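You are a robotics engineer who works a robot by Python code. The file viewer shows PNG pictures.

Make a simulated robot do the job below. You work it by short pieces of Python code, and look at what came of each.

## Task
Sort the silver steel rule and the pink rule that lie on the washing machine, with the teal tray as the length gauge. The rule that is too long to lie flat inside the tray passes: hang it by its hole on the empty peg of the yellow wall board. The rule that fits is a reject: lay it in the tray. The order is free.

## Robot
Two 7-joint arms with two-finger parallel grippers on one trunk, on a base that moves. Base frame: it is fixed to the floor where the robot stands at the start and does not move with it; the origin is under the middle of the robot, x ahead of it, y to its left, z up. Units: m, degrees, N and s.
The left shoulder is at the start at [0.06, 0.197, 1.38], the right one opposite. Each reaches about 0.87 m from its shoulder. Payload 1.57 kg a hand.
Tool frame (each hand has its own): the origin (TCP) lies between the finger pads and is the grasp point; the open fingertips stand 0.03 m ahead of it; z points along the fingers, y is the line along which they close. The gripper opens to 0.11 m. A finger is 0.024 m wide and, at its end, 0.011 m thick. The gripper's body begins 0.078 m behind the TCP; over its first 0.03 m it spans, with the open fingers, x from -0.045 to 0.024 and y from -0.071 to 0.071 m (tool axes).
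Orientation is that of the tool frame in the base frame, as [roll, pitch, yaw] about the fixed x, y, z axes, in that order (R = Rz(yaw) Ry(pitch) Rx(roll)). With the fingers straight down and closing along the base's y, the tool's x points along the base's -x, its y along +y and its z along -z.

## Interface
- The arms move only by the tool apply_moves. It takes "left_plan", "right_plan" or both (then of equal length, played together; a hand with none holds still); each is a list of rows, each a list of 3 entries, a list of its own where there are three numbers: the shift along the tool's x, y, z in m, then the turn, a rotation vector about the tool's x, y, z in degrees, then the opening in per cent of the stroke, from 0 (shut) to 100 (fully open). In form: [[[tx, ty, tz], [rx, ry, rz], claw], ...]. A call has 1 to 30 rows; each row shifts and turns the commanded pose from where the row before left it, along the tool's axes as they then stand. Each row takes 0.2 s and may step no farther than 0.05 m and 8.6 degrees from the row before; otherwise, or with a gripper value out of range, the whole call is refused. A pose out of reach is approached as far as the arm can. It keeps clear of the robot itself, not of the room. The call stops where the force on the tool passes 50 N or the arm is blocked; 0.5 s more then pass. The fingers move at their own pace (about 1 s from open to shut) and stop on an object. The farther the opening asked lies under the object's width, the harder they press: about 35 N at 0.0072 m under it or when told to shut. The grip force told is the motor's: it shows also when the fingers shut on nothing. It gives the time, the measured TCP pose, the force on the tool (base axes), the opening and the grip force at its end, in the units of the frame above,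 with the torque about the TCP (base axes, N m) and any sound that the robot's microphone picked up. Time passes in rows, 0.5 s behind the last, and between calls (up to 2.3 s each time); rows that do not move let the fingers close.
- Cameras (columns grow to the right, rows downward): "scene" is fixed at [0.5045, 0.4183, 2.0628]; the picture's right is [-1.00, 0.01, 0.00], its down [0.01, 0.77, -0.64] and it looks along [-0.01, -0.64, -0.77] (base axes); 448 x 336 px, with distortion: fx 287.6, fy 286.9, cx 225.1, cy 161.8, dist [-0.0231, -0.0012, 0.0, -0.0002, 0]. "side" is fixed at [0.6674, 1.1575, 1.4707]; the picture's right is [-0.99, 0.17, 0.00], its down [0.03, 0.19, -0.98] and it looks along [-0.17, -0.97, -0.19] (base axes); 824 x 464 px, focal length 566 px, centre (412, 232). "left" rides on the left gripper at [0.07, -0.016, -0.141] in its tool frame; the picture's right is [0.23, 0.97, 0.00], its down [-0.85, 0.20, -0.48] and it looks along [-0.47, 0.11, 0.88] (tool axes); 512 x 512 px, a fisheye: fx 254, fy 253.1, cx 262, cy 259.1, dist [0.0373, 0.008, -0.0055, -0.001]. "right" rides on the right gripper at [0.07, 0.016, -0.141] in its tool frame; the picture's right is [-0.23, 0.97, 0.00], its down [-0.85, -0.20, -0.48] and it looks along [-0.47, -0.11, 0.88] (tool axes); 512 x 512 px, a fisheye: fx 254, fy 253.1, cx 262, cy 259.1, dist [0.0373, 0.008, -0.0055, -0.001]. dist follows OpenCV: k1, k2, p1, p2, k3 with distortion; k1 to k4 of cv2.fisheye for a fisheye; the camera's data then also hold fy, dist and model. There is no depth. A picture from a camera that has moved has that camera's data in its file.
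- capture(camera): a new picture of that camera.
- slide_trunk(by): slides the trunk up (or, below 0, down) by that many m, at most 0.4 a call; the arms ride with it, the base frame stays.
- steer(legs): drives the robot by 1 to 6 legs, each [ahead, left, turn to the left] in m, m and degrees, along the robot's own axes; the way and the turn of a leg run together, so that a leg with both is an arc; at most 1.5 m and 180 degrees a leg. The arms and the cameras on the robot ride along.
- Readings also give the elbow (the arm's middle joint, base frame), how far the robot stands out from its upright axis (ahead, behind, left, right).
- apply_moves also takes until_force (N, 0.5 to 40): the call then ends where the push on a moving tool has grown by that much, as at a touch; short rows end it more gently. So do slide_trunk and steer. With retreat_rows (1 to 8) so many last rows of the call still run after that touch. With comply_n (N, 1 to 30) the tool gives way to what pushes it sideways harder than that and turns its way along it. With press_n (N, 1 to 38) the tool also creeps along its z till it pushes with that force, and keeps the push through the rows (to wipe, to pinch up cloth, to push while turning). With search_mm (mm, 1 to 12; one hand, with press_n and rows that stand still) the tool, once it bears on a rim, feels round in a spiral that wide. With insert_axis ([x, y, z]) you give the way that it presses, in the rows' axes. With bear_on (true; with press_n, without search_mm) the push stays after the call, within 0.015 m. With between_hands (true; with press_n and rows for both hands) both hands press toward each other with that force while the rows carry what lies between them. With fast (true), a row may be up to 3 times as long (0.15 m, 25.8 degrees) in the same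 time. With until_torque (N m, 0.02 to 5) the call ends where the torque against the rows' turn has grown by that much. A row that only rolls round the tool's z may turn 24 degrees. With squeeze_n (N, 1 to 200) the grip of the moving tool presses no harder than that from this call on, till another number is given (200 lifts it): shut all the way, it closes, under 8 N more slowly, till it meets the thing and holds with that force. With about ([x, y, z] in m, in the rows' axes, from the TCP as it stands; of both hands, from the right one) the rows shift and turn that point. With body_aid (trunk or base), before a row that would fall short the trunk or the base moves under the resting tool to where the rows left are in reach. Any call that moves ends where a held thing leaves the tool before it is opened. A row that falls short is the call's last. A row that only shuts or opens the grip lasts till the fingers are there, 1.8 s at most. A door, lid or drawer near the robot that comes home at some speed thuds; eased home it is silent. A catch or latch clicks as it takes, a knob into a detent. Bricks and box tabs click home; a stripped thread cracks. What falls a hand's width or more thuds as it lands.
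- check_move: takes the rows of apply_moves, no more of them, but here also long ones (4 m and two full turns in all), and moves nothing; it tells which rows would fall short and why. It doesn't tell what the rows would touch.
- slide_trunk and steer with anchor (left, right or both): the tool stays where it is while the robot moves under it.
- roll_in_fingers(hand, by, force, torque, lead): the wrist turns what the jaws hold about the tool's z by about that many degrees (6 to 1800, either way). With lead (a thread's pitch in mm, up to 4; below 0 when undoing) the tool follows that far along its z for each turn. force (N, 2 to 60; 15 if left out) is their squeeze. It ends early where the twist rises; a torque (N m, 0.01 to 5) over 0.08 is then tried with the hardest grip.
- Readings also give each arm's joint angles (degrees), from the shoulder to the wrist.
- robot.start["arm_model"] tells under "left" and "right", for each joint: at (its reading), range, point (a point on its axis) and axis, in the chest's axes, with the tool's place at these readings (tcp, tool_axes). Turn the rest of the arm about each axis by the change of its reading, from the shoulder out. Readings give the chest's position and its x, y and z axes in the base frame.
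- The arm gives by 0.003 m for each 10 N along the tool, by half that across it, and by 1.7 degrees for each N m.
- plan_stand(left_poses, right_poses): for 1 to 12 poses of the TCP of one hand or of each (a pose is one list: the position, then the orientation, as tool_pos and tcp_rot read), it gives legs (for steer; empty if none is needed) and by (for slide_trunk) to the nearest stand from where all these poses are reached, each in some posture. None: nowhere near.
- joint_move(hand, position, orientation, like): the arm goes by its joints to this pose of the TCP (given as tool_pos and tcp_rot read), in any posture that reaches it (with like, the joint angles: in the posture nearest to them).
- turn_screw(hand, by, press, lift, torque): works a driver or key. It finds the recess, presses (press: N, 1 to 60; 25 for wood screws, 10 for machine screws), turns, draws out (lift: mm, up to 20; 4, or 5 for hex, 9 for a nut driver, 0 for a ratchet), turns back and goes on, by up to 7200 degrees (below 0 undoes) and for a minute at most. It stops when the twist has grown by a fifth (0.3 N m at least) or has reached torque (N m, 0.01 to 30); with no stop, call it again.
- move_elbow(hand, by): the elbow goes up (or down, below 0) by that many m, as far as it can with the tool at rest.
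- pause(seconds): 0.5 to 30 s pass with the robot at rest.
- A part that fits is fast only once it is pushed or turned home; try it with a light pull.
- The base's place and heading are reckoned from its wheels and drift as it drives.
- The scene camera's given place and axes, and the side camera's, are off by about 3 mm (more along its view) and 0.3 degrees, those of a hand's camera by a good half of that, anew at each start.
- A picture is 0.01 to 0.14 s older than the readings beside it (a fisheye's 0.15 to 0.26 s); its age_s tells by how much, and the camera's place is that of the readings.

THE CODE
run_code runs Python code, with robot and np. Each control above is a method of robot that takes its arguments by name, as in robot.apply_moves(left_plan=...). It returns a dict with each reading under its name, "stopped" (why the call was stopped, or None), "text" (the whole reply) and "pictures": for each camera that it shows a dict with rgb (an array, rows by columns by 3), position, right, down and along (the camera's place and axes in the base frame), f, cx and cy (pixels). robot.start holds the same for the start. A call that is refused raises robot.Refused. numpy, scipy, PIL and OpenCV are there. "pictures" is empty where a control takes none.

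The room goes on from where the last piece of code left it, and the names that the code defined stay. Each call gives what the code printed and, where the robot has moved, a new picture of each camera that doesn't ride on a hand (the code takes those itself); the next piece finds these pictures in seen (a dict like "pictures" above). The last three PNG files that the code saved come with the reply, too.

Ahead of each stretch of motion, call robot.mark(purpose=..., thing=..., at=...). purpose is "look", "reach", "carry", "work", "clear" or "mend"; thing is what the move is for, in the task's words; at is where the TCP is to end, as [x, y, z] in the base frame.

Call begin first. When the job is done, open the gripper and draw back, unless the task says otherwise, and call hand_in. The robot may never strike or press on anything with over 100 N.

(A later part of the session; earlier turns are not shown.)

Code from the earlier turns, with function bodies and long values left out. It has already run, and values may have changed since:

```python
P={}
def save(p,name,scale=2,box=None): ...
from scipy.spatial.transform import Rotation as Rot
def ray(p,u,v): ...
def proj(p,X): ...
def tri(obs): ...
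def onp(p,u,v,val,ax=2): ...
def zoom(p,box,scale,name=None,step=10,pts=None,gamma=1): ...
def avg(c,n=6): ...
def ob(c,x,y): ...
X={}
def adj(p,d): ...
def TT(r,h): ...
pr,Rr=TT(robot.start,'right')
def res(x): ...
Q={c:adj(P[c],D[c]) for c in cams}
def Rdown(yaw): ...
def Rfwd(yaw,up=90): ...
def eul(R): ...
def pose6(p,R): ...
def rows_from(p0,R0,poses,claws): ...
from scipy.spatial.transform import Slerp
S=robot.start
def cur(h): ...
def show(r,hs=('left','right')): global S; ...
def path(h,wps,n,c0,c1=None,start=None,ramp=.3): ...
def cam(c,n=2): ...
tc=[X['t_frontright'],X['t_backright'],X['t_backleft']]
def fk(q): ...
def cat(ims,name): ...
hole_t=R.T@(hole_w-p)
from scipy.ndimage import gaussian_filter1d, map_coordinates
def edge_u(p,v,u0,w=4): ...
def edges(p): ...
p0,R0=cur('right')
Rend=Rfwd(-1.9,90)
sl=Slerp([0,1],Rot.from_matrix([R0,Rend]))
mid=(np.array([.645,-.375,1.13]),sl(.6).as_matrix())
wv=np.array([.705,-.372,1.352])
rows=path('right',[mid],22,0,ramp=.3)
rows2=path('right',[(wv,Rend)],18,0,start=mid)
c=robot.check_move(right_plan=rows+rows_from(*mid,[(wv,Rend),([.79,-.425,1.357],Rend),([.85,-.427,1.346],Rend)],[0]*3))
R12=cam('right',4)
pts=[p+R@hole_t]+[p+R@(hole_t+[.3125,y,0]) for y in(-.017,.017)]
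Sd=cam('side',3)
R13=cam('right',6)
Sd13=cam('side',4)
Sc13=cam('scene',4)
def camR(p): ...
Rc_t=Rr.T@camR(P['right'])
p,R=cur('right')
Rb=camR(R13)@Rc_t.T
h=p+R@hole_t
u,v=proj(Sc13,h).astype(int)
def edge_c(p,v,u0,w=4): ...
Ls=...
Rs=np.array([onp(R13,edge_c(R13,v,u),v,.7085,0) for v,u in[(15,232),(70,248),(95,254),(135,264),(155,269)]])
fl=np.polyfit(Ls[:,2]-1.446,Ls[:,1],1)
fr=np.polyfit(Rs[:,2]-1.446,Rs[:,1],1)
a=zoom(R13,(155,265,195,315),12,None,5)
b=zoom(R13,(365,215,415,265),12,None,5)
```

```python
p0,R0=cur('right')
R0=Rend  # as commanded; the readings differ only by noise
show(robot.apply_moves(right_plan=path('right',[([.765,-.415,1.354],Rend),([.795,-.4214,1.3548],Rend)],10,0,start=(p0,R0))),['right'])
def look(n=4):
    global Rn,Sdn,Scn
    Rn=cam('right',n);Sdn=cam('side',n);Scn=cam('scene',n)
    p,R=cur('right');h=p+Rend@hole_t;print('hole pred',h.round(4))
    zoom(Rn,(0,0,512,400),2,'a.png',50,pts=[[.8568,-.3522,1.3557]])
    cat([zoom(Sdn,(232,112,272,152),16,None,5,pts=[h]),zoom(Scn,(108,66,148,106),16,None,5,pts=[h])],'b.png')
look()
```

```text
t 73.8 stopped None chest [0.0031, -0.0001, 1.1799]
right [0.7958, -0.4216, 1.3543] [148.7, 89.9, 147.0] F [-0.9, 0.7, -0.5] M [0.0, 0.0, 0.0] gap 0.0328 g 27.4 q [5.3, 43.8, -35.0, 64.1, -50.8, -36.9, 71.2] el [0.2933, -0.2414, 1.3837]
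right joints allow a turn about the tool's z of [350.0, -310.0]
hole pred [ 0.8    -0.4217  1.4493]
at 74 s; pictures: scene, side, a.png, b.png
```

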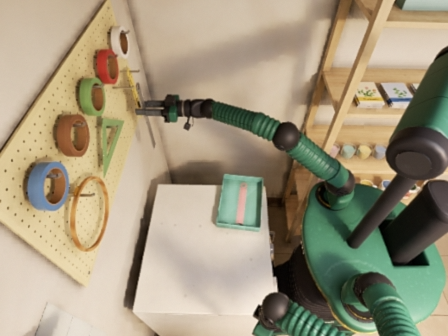

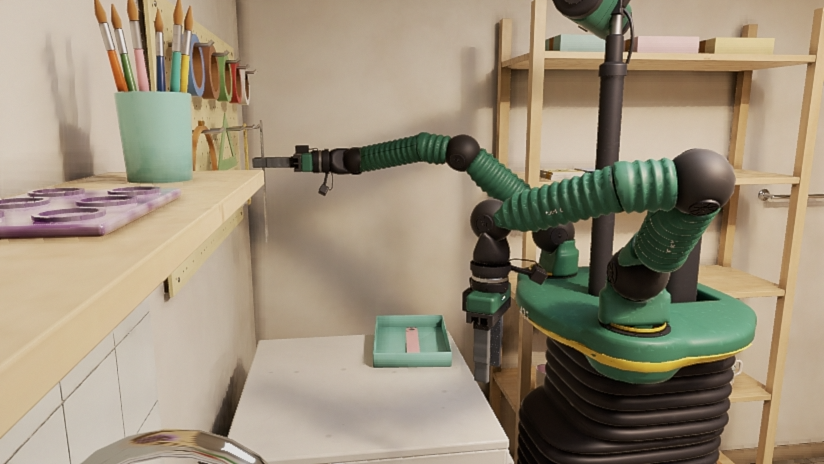

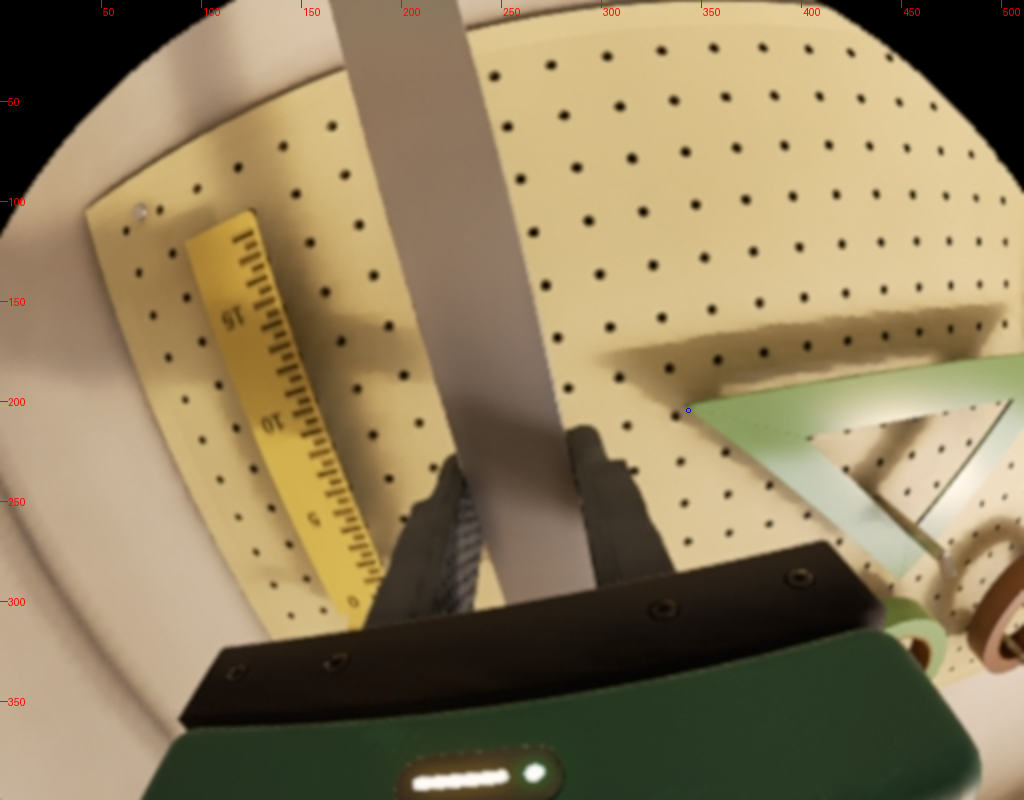

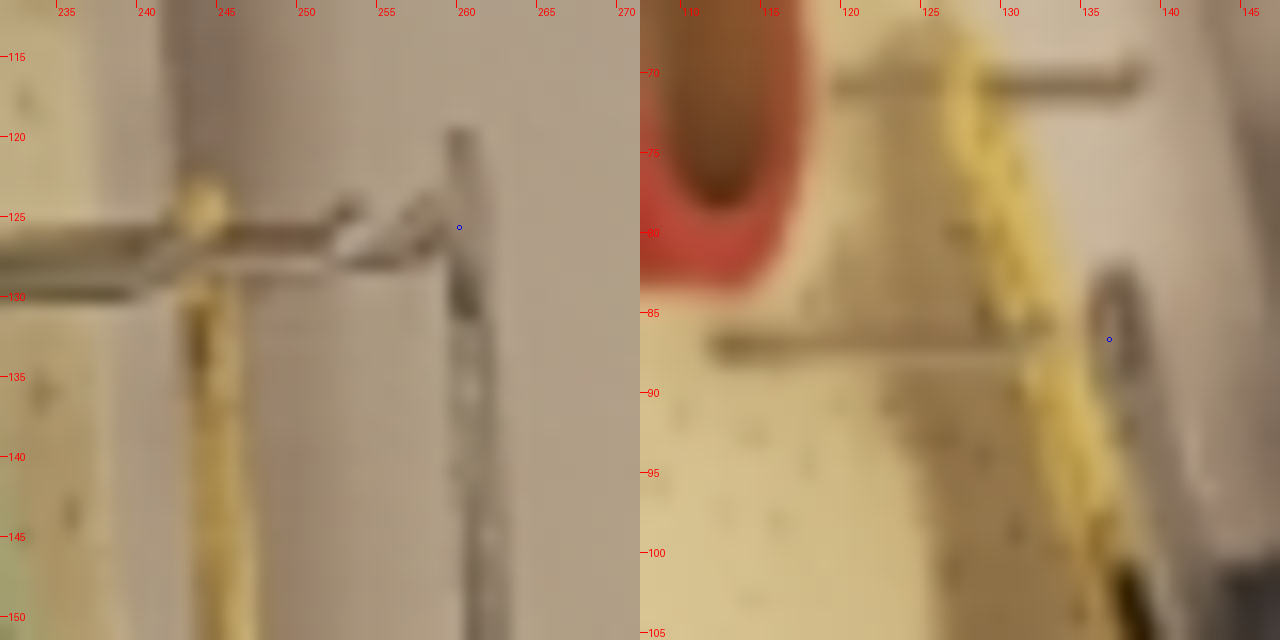

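```python
rows=[[[0,0,.003],[0,0,0],0]]*6+[[[.0007,0,.003],[0,0,0],0]]*4+[[[0,0,.003],[0,0,0],0]]
show(robot.apply_moves(right_plan=rows,until_force=2.5),['right'])
look()
```

```text
t 76.4 stopped None chest [0.0033, -0.0002, 1.1799]
right [0.8285, -0.421, 1.3518] [159.4, 89.9, 157.8] F [0.0, 0.6, 0.1] M [0.02, 0.01, 0.01] gap 0.0328 g 27.2 q [8.3, 51.0, -33.8, 50.4, -55.5, -32.6, 79.7] el [0.3123, -0.255, 1.3532]
right joints allow a turn about the tool's z of [100.0, -310.0]
hole pred [ 0.8327 -0.4211  1.4468]
at 76 s; pictures: scene, side, a.png, b.png
```

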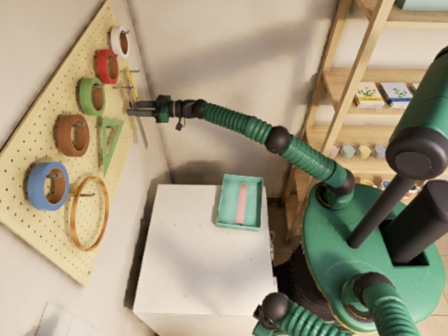

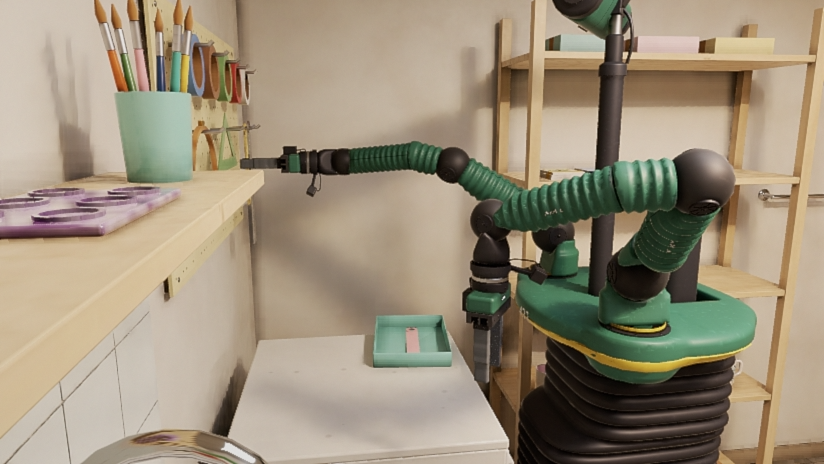

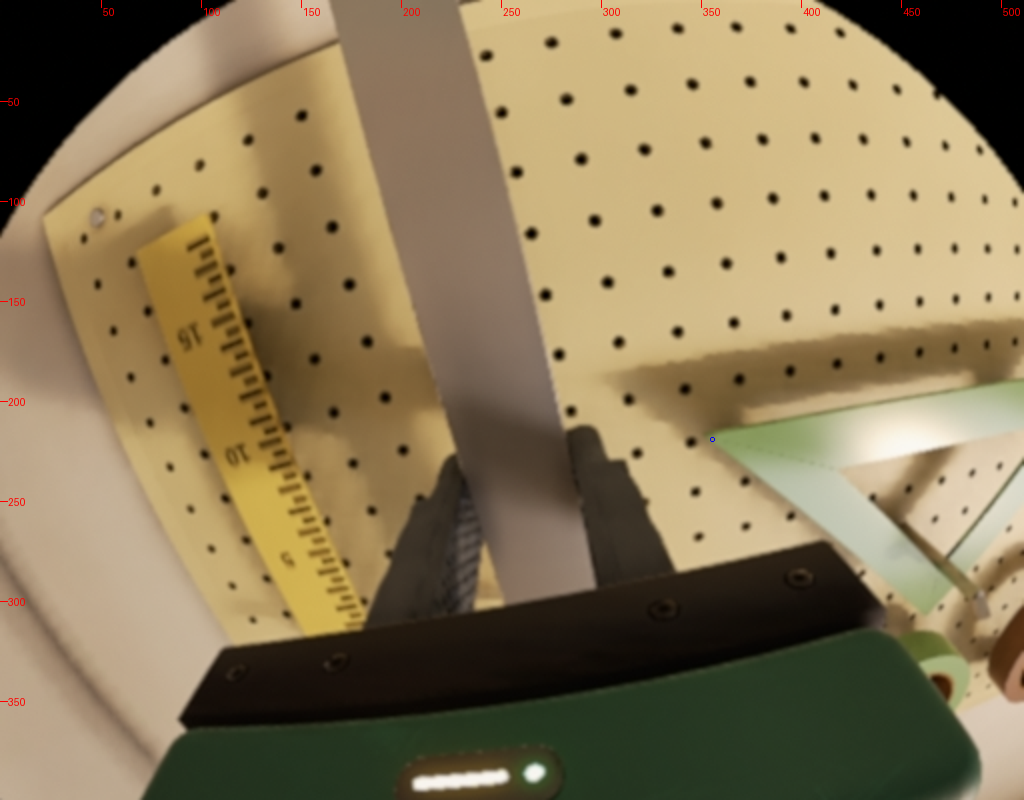

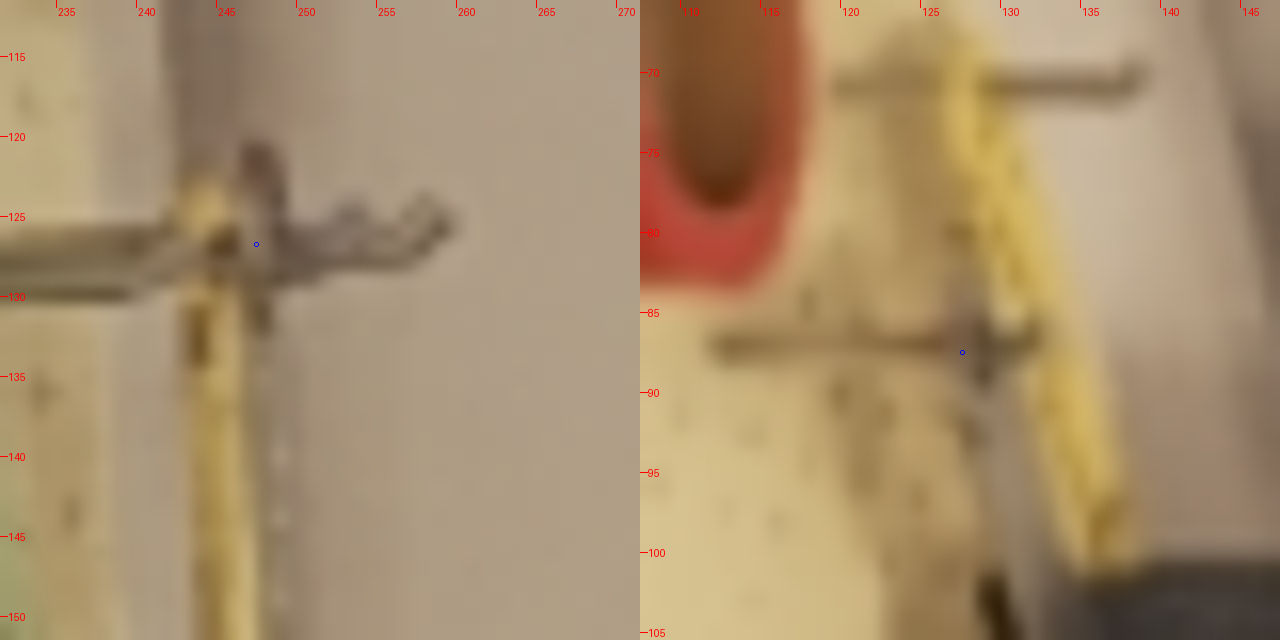

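```python
a_=onp(Rn,581/2-.5,159/2-.5,.888,0);b_=onp(Rn,706/2-.5,143/2-.5,.8896,0);c_=onp(Rn,629/2-.5,399/2-.5,.888,0)
print('hole pitch',np.linalg.norm(a_-b_)/2,np.linalg.norm(a_-c_)/4)
B=tri([(Rn,552/2-.5,42.5/2-.5),(R13,511/2-.5,133/2-.5)]);print(B)
rows=[[[0,0,.004],[0,0,0],0]]*2+[[[.0005,0,.004],[0,0,0],0]]*2+[[[.001,0,.001],[0,0,0],0]]+[[[.001,0,0],[0,0,0],0]]*8
c=robot.check_move(right_plan=rows);print(c['text'])
assert c['text'].startswith('every')
show(robot.apply_moves(right_plan=rows,until_force=2.5),['right'])
look()
```

```text
hole pitch 0.024391249641778405 0.024167967225695437
(array([ 0.96369529, -0.35972167,  1.17387459]), [array([9.1, 3.9]), array([-6.3, -2.5])])
every row is in reach
t 79.3 stopped stopped in row 12 (right hand): the force on the tool changed by as much as was asked; the commanded pose now lies on the row's line, as far along as the tool got chest [0.0032, -0.0002, 1.1799]
right [0.8447, -0.421, 1.347] [144.1, 89.8, 142.5] F [0.1, 0.6, -0.3] M [-0.02, 0.01, 0.0] gap 0.0328 g 27.3 q [10.4, 56.1, -33.5, 41.3, -59.0, -30.2, 85.8] el [0.3242, -0.2662, 1.3308]
right joints allow a turn about the tool's z of [90.0, -310.0]
stopped in row 12 (right hand) the force on the tool changed by as much as was asked; the commanded pose now lies on the row's line, as far along as the tool got
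hole pred [ 0.8489 -0.4211  1.442 ]
at 79 s; pictures: scene, side, a.png, b.png
```

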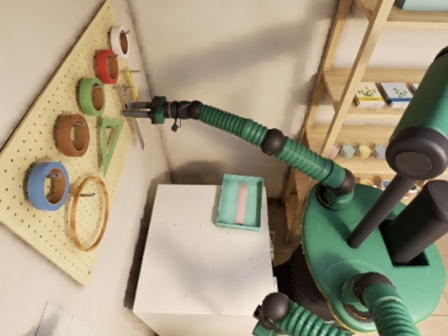

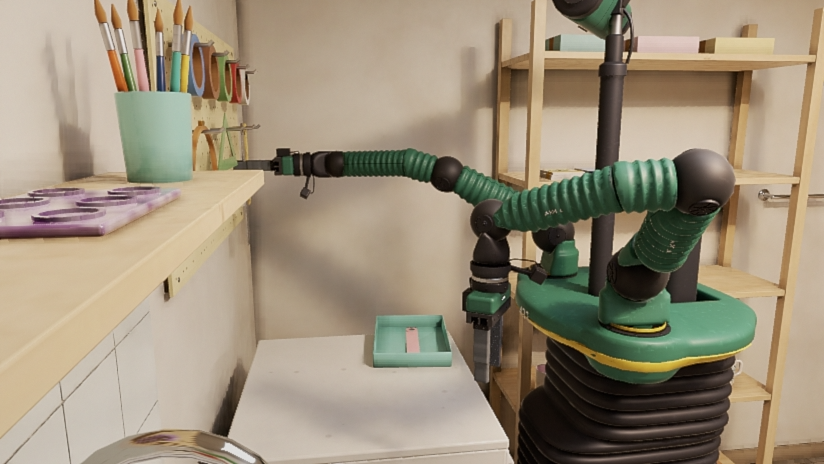

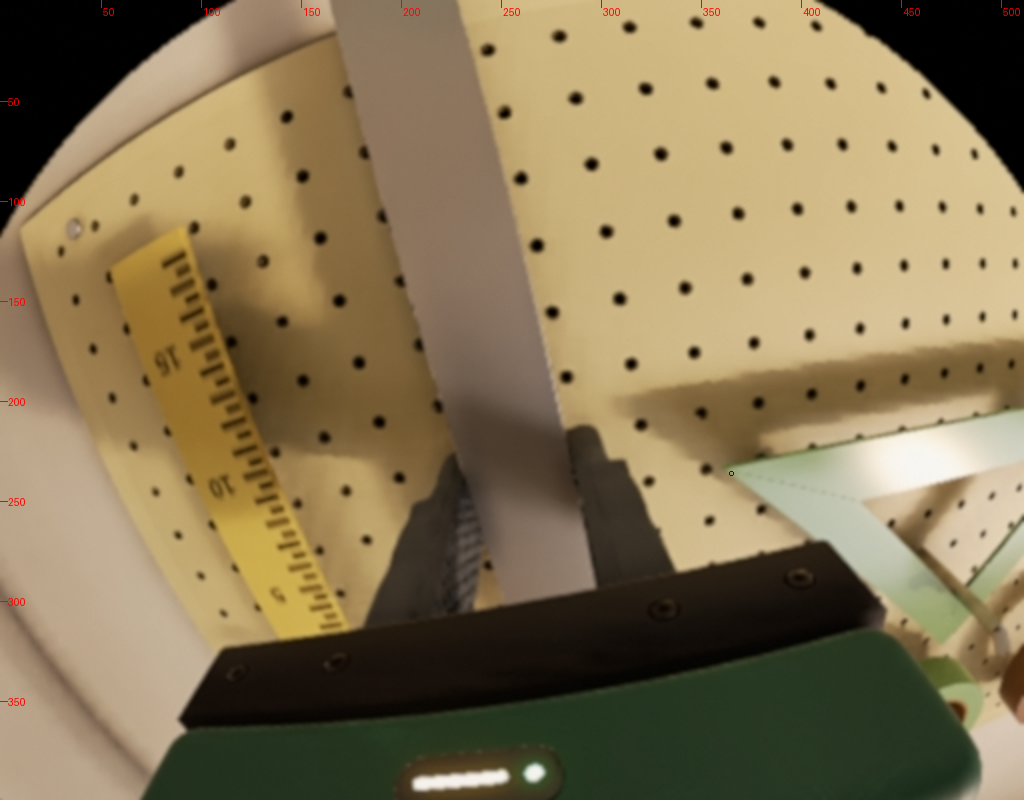

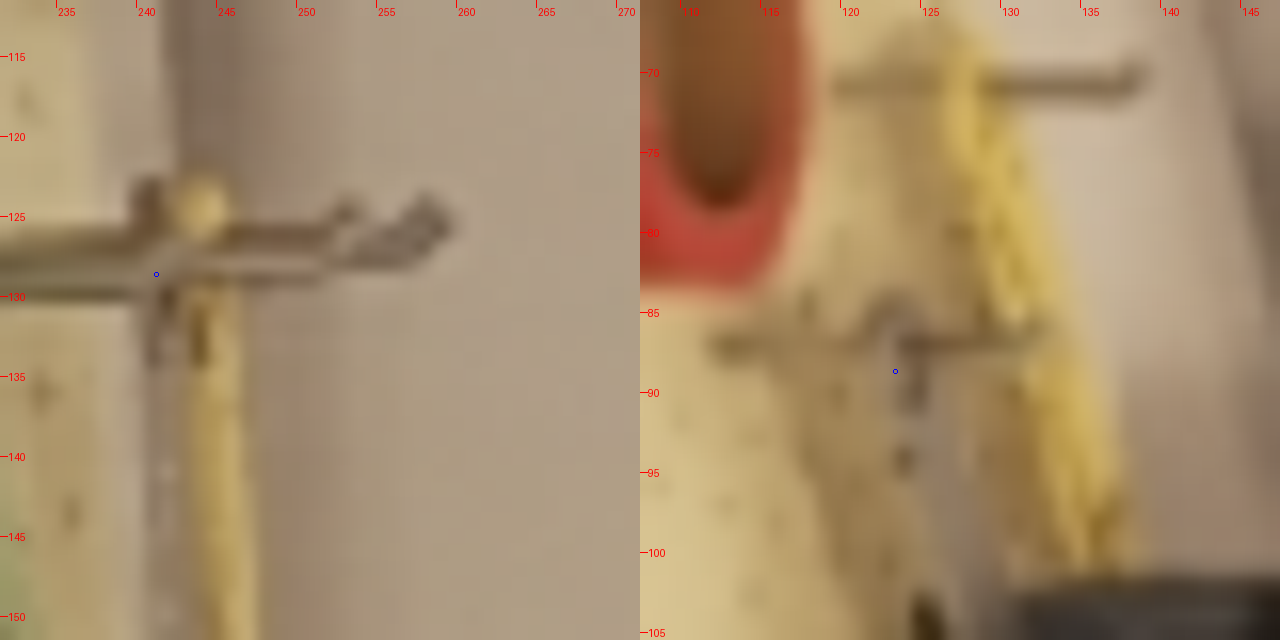

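```python
p0,_=cur('right');back=p0+Rend@[0,0,-.19]
robot.mark(purpose='clear',thing='silver steel rule',at=list(map(float,back)))
rows=[[[0,0,0],[0,0,0],54]]+path('right',[(back,Rend)],12,54,start=(p0,Rend),ramp=.4)
show(robot.apply_moves(right_plan=rows))
Rn=cam('right',2);Rm=cam('right',2);Sdn=cam('side',3);Scn=cam('scene',3)
cat([zoom(Rn,(0,0,512,400),2,None,50),zoom(Rm,(235,200,295,290),9,None,10)],'a.png')
cat([zoom(Sdn,(215,105,275,255),6,None,10),zoom(Scn,(90,60,170,160),9,None,10)],'b.png')
cat([zoom(Scn,(200,165,280,240),9,None,10,pts=tc),zoom(Sdn,(360,300,465,375),7,None,10,pts=tc)],'c.png')
```

```text
t 82.6 stopped None chest [0.002, -0.0006, 1.1795]
left [0.3782, 0.2616, 1.0592] [-179.7, 0.2, 145.3] F [-0.3, -0.6, -0.7] M [0.0, -0.01, -0.03] gap 0.0591 g 0.1 q [82.9, 50.8, 95.5, 126.1, -54.1, 71.6, 4.4] el [0.1241, 0.4335, 1.3826]
right [0.6553, -0.416, 1.3458] [121.1, 89.9, 119.3] F [0.9, -0.6, 0.5] M [-0.03, -0.02, -0.01] gap 0.0589 g 0.1 q [0.3, 19.5, -37.4, 103.1, -47.8, -48.1, 50.6] el [0.1909, -0.219, 1.4636]
right joints allow a turn about the tool's z of [130.0, -320.0]
at 83 s; pictures: scene, side, a.png, b.png, c.png
```

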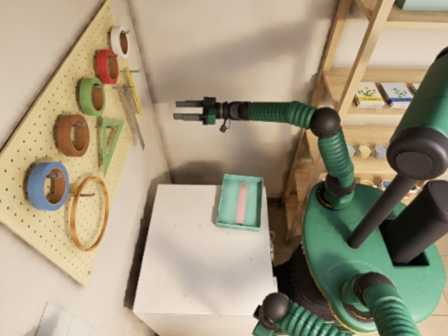

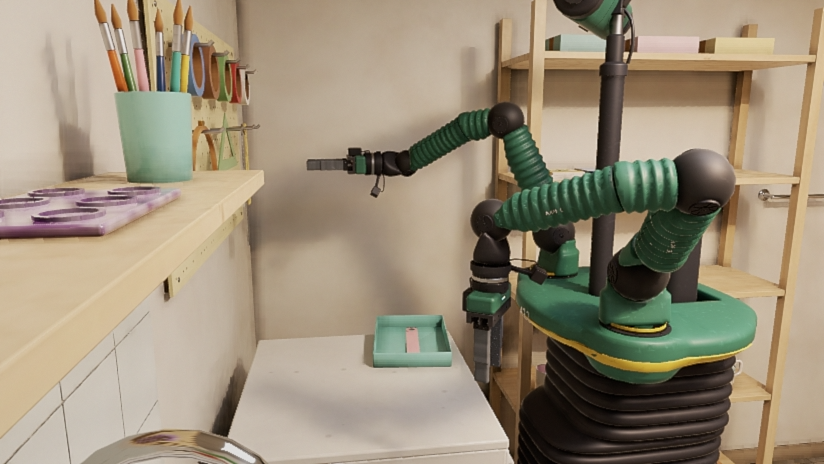

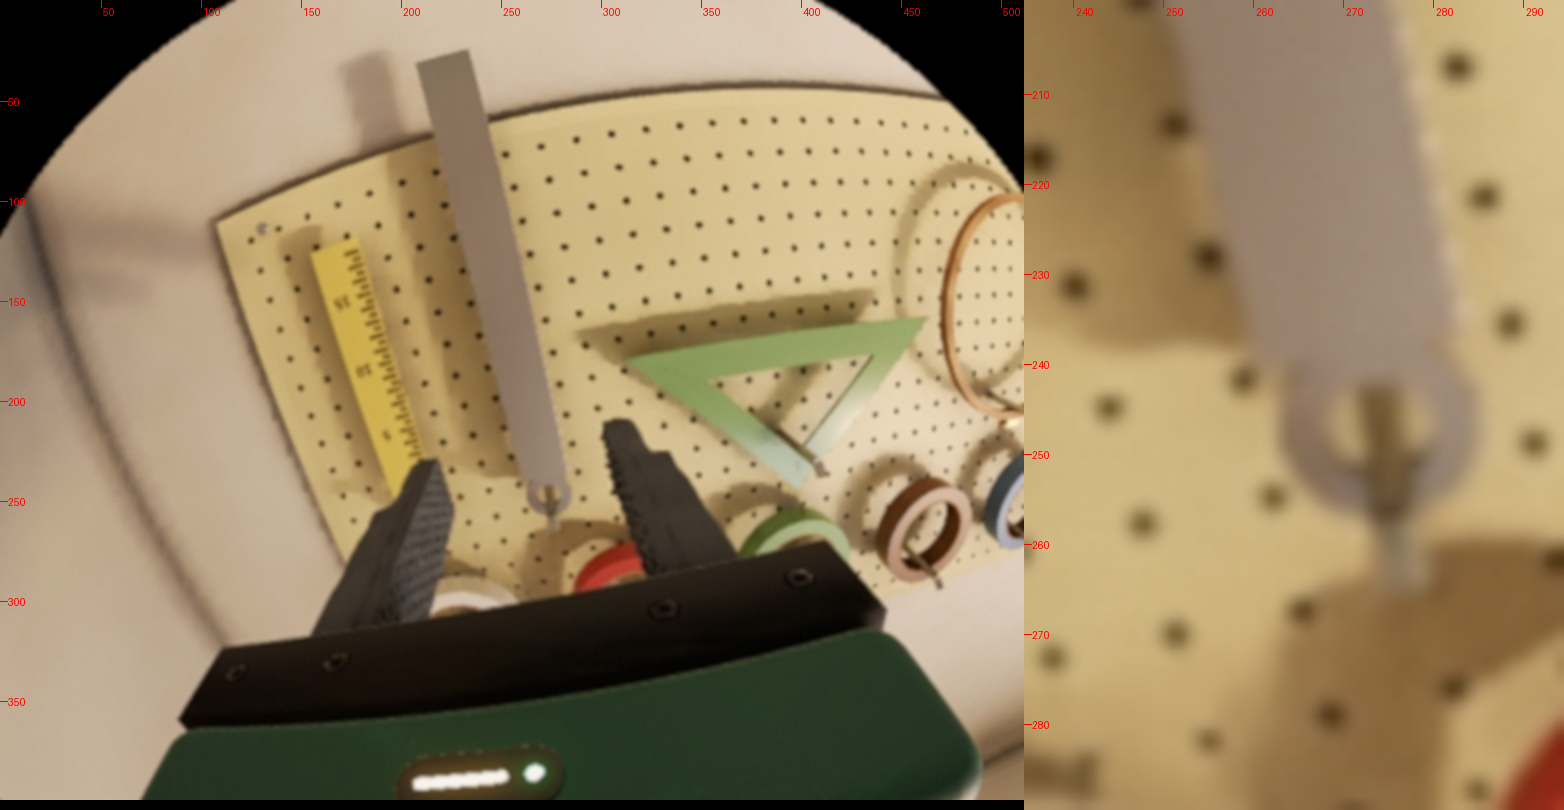

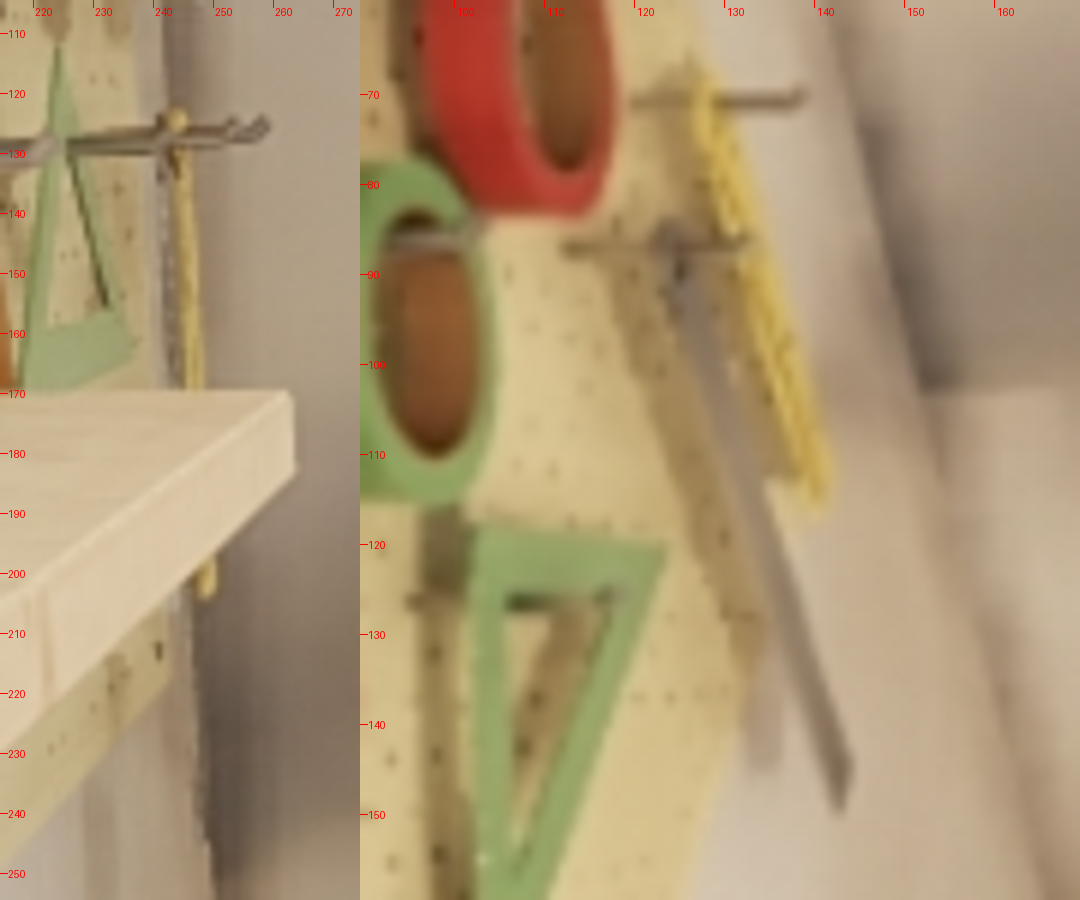

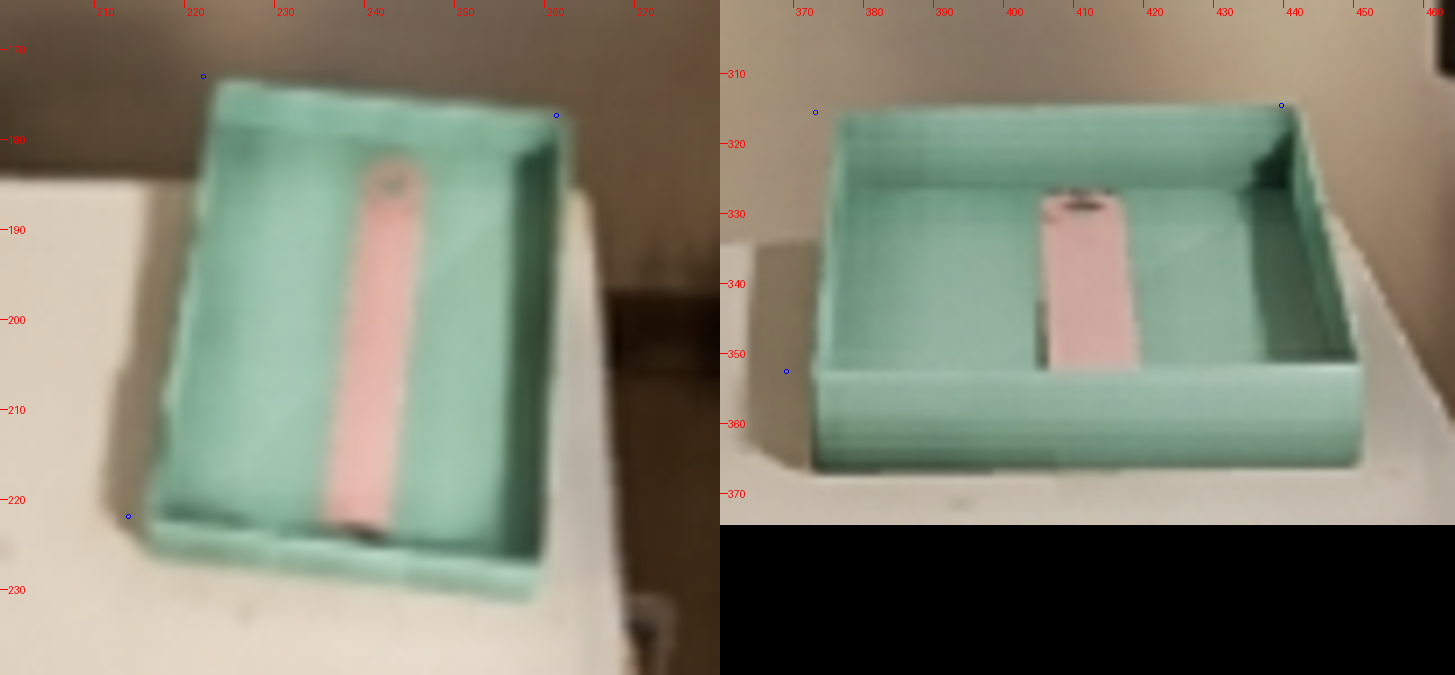

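Request:
hand_in()

```text
Handed in.
```

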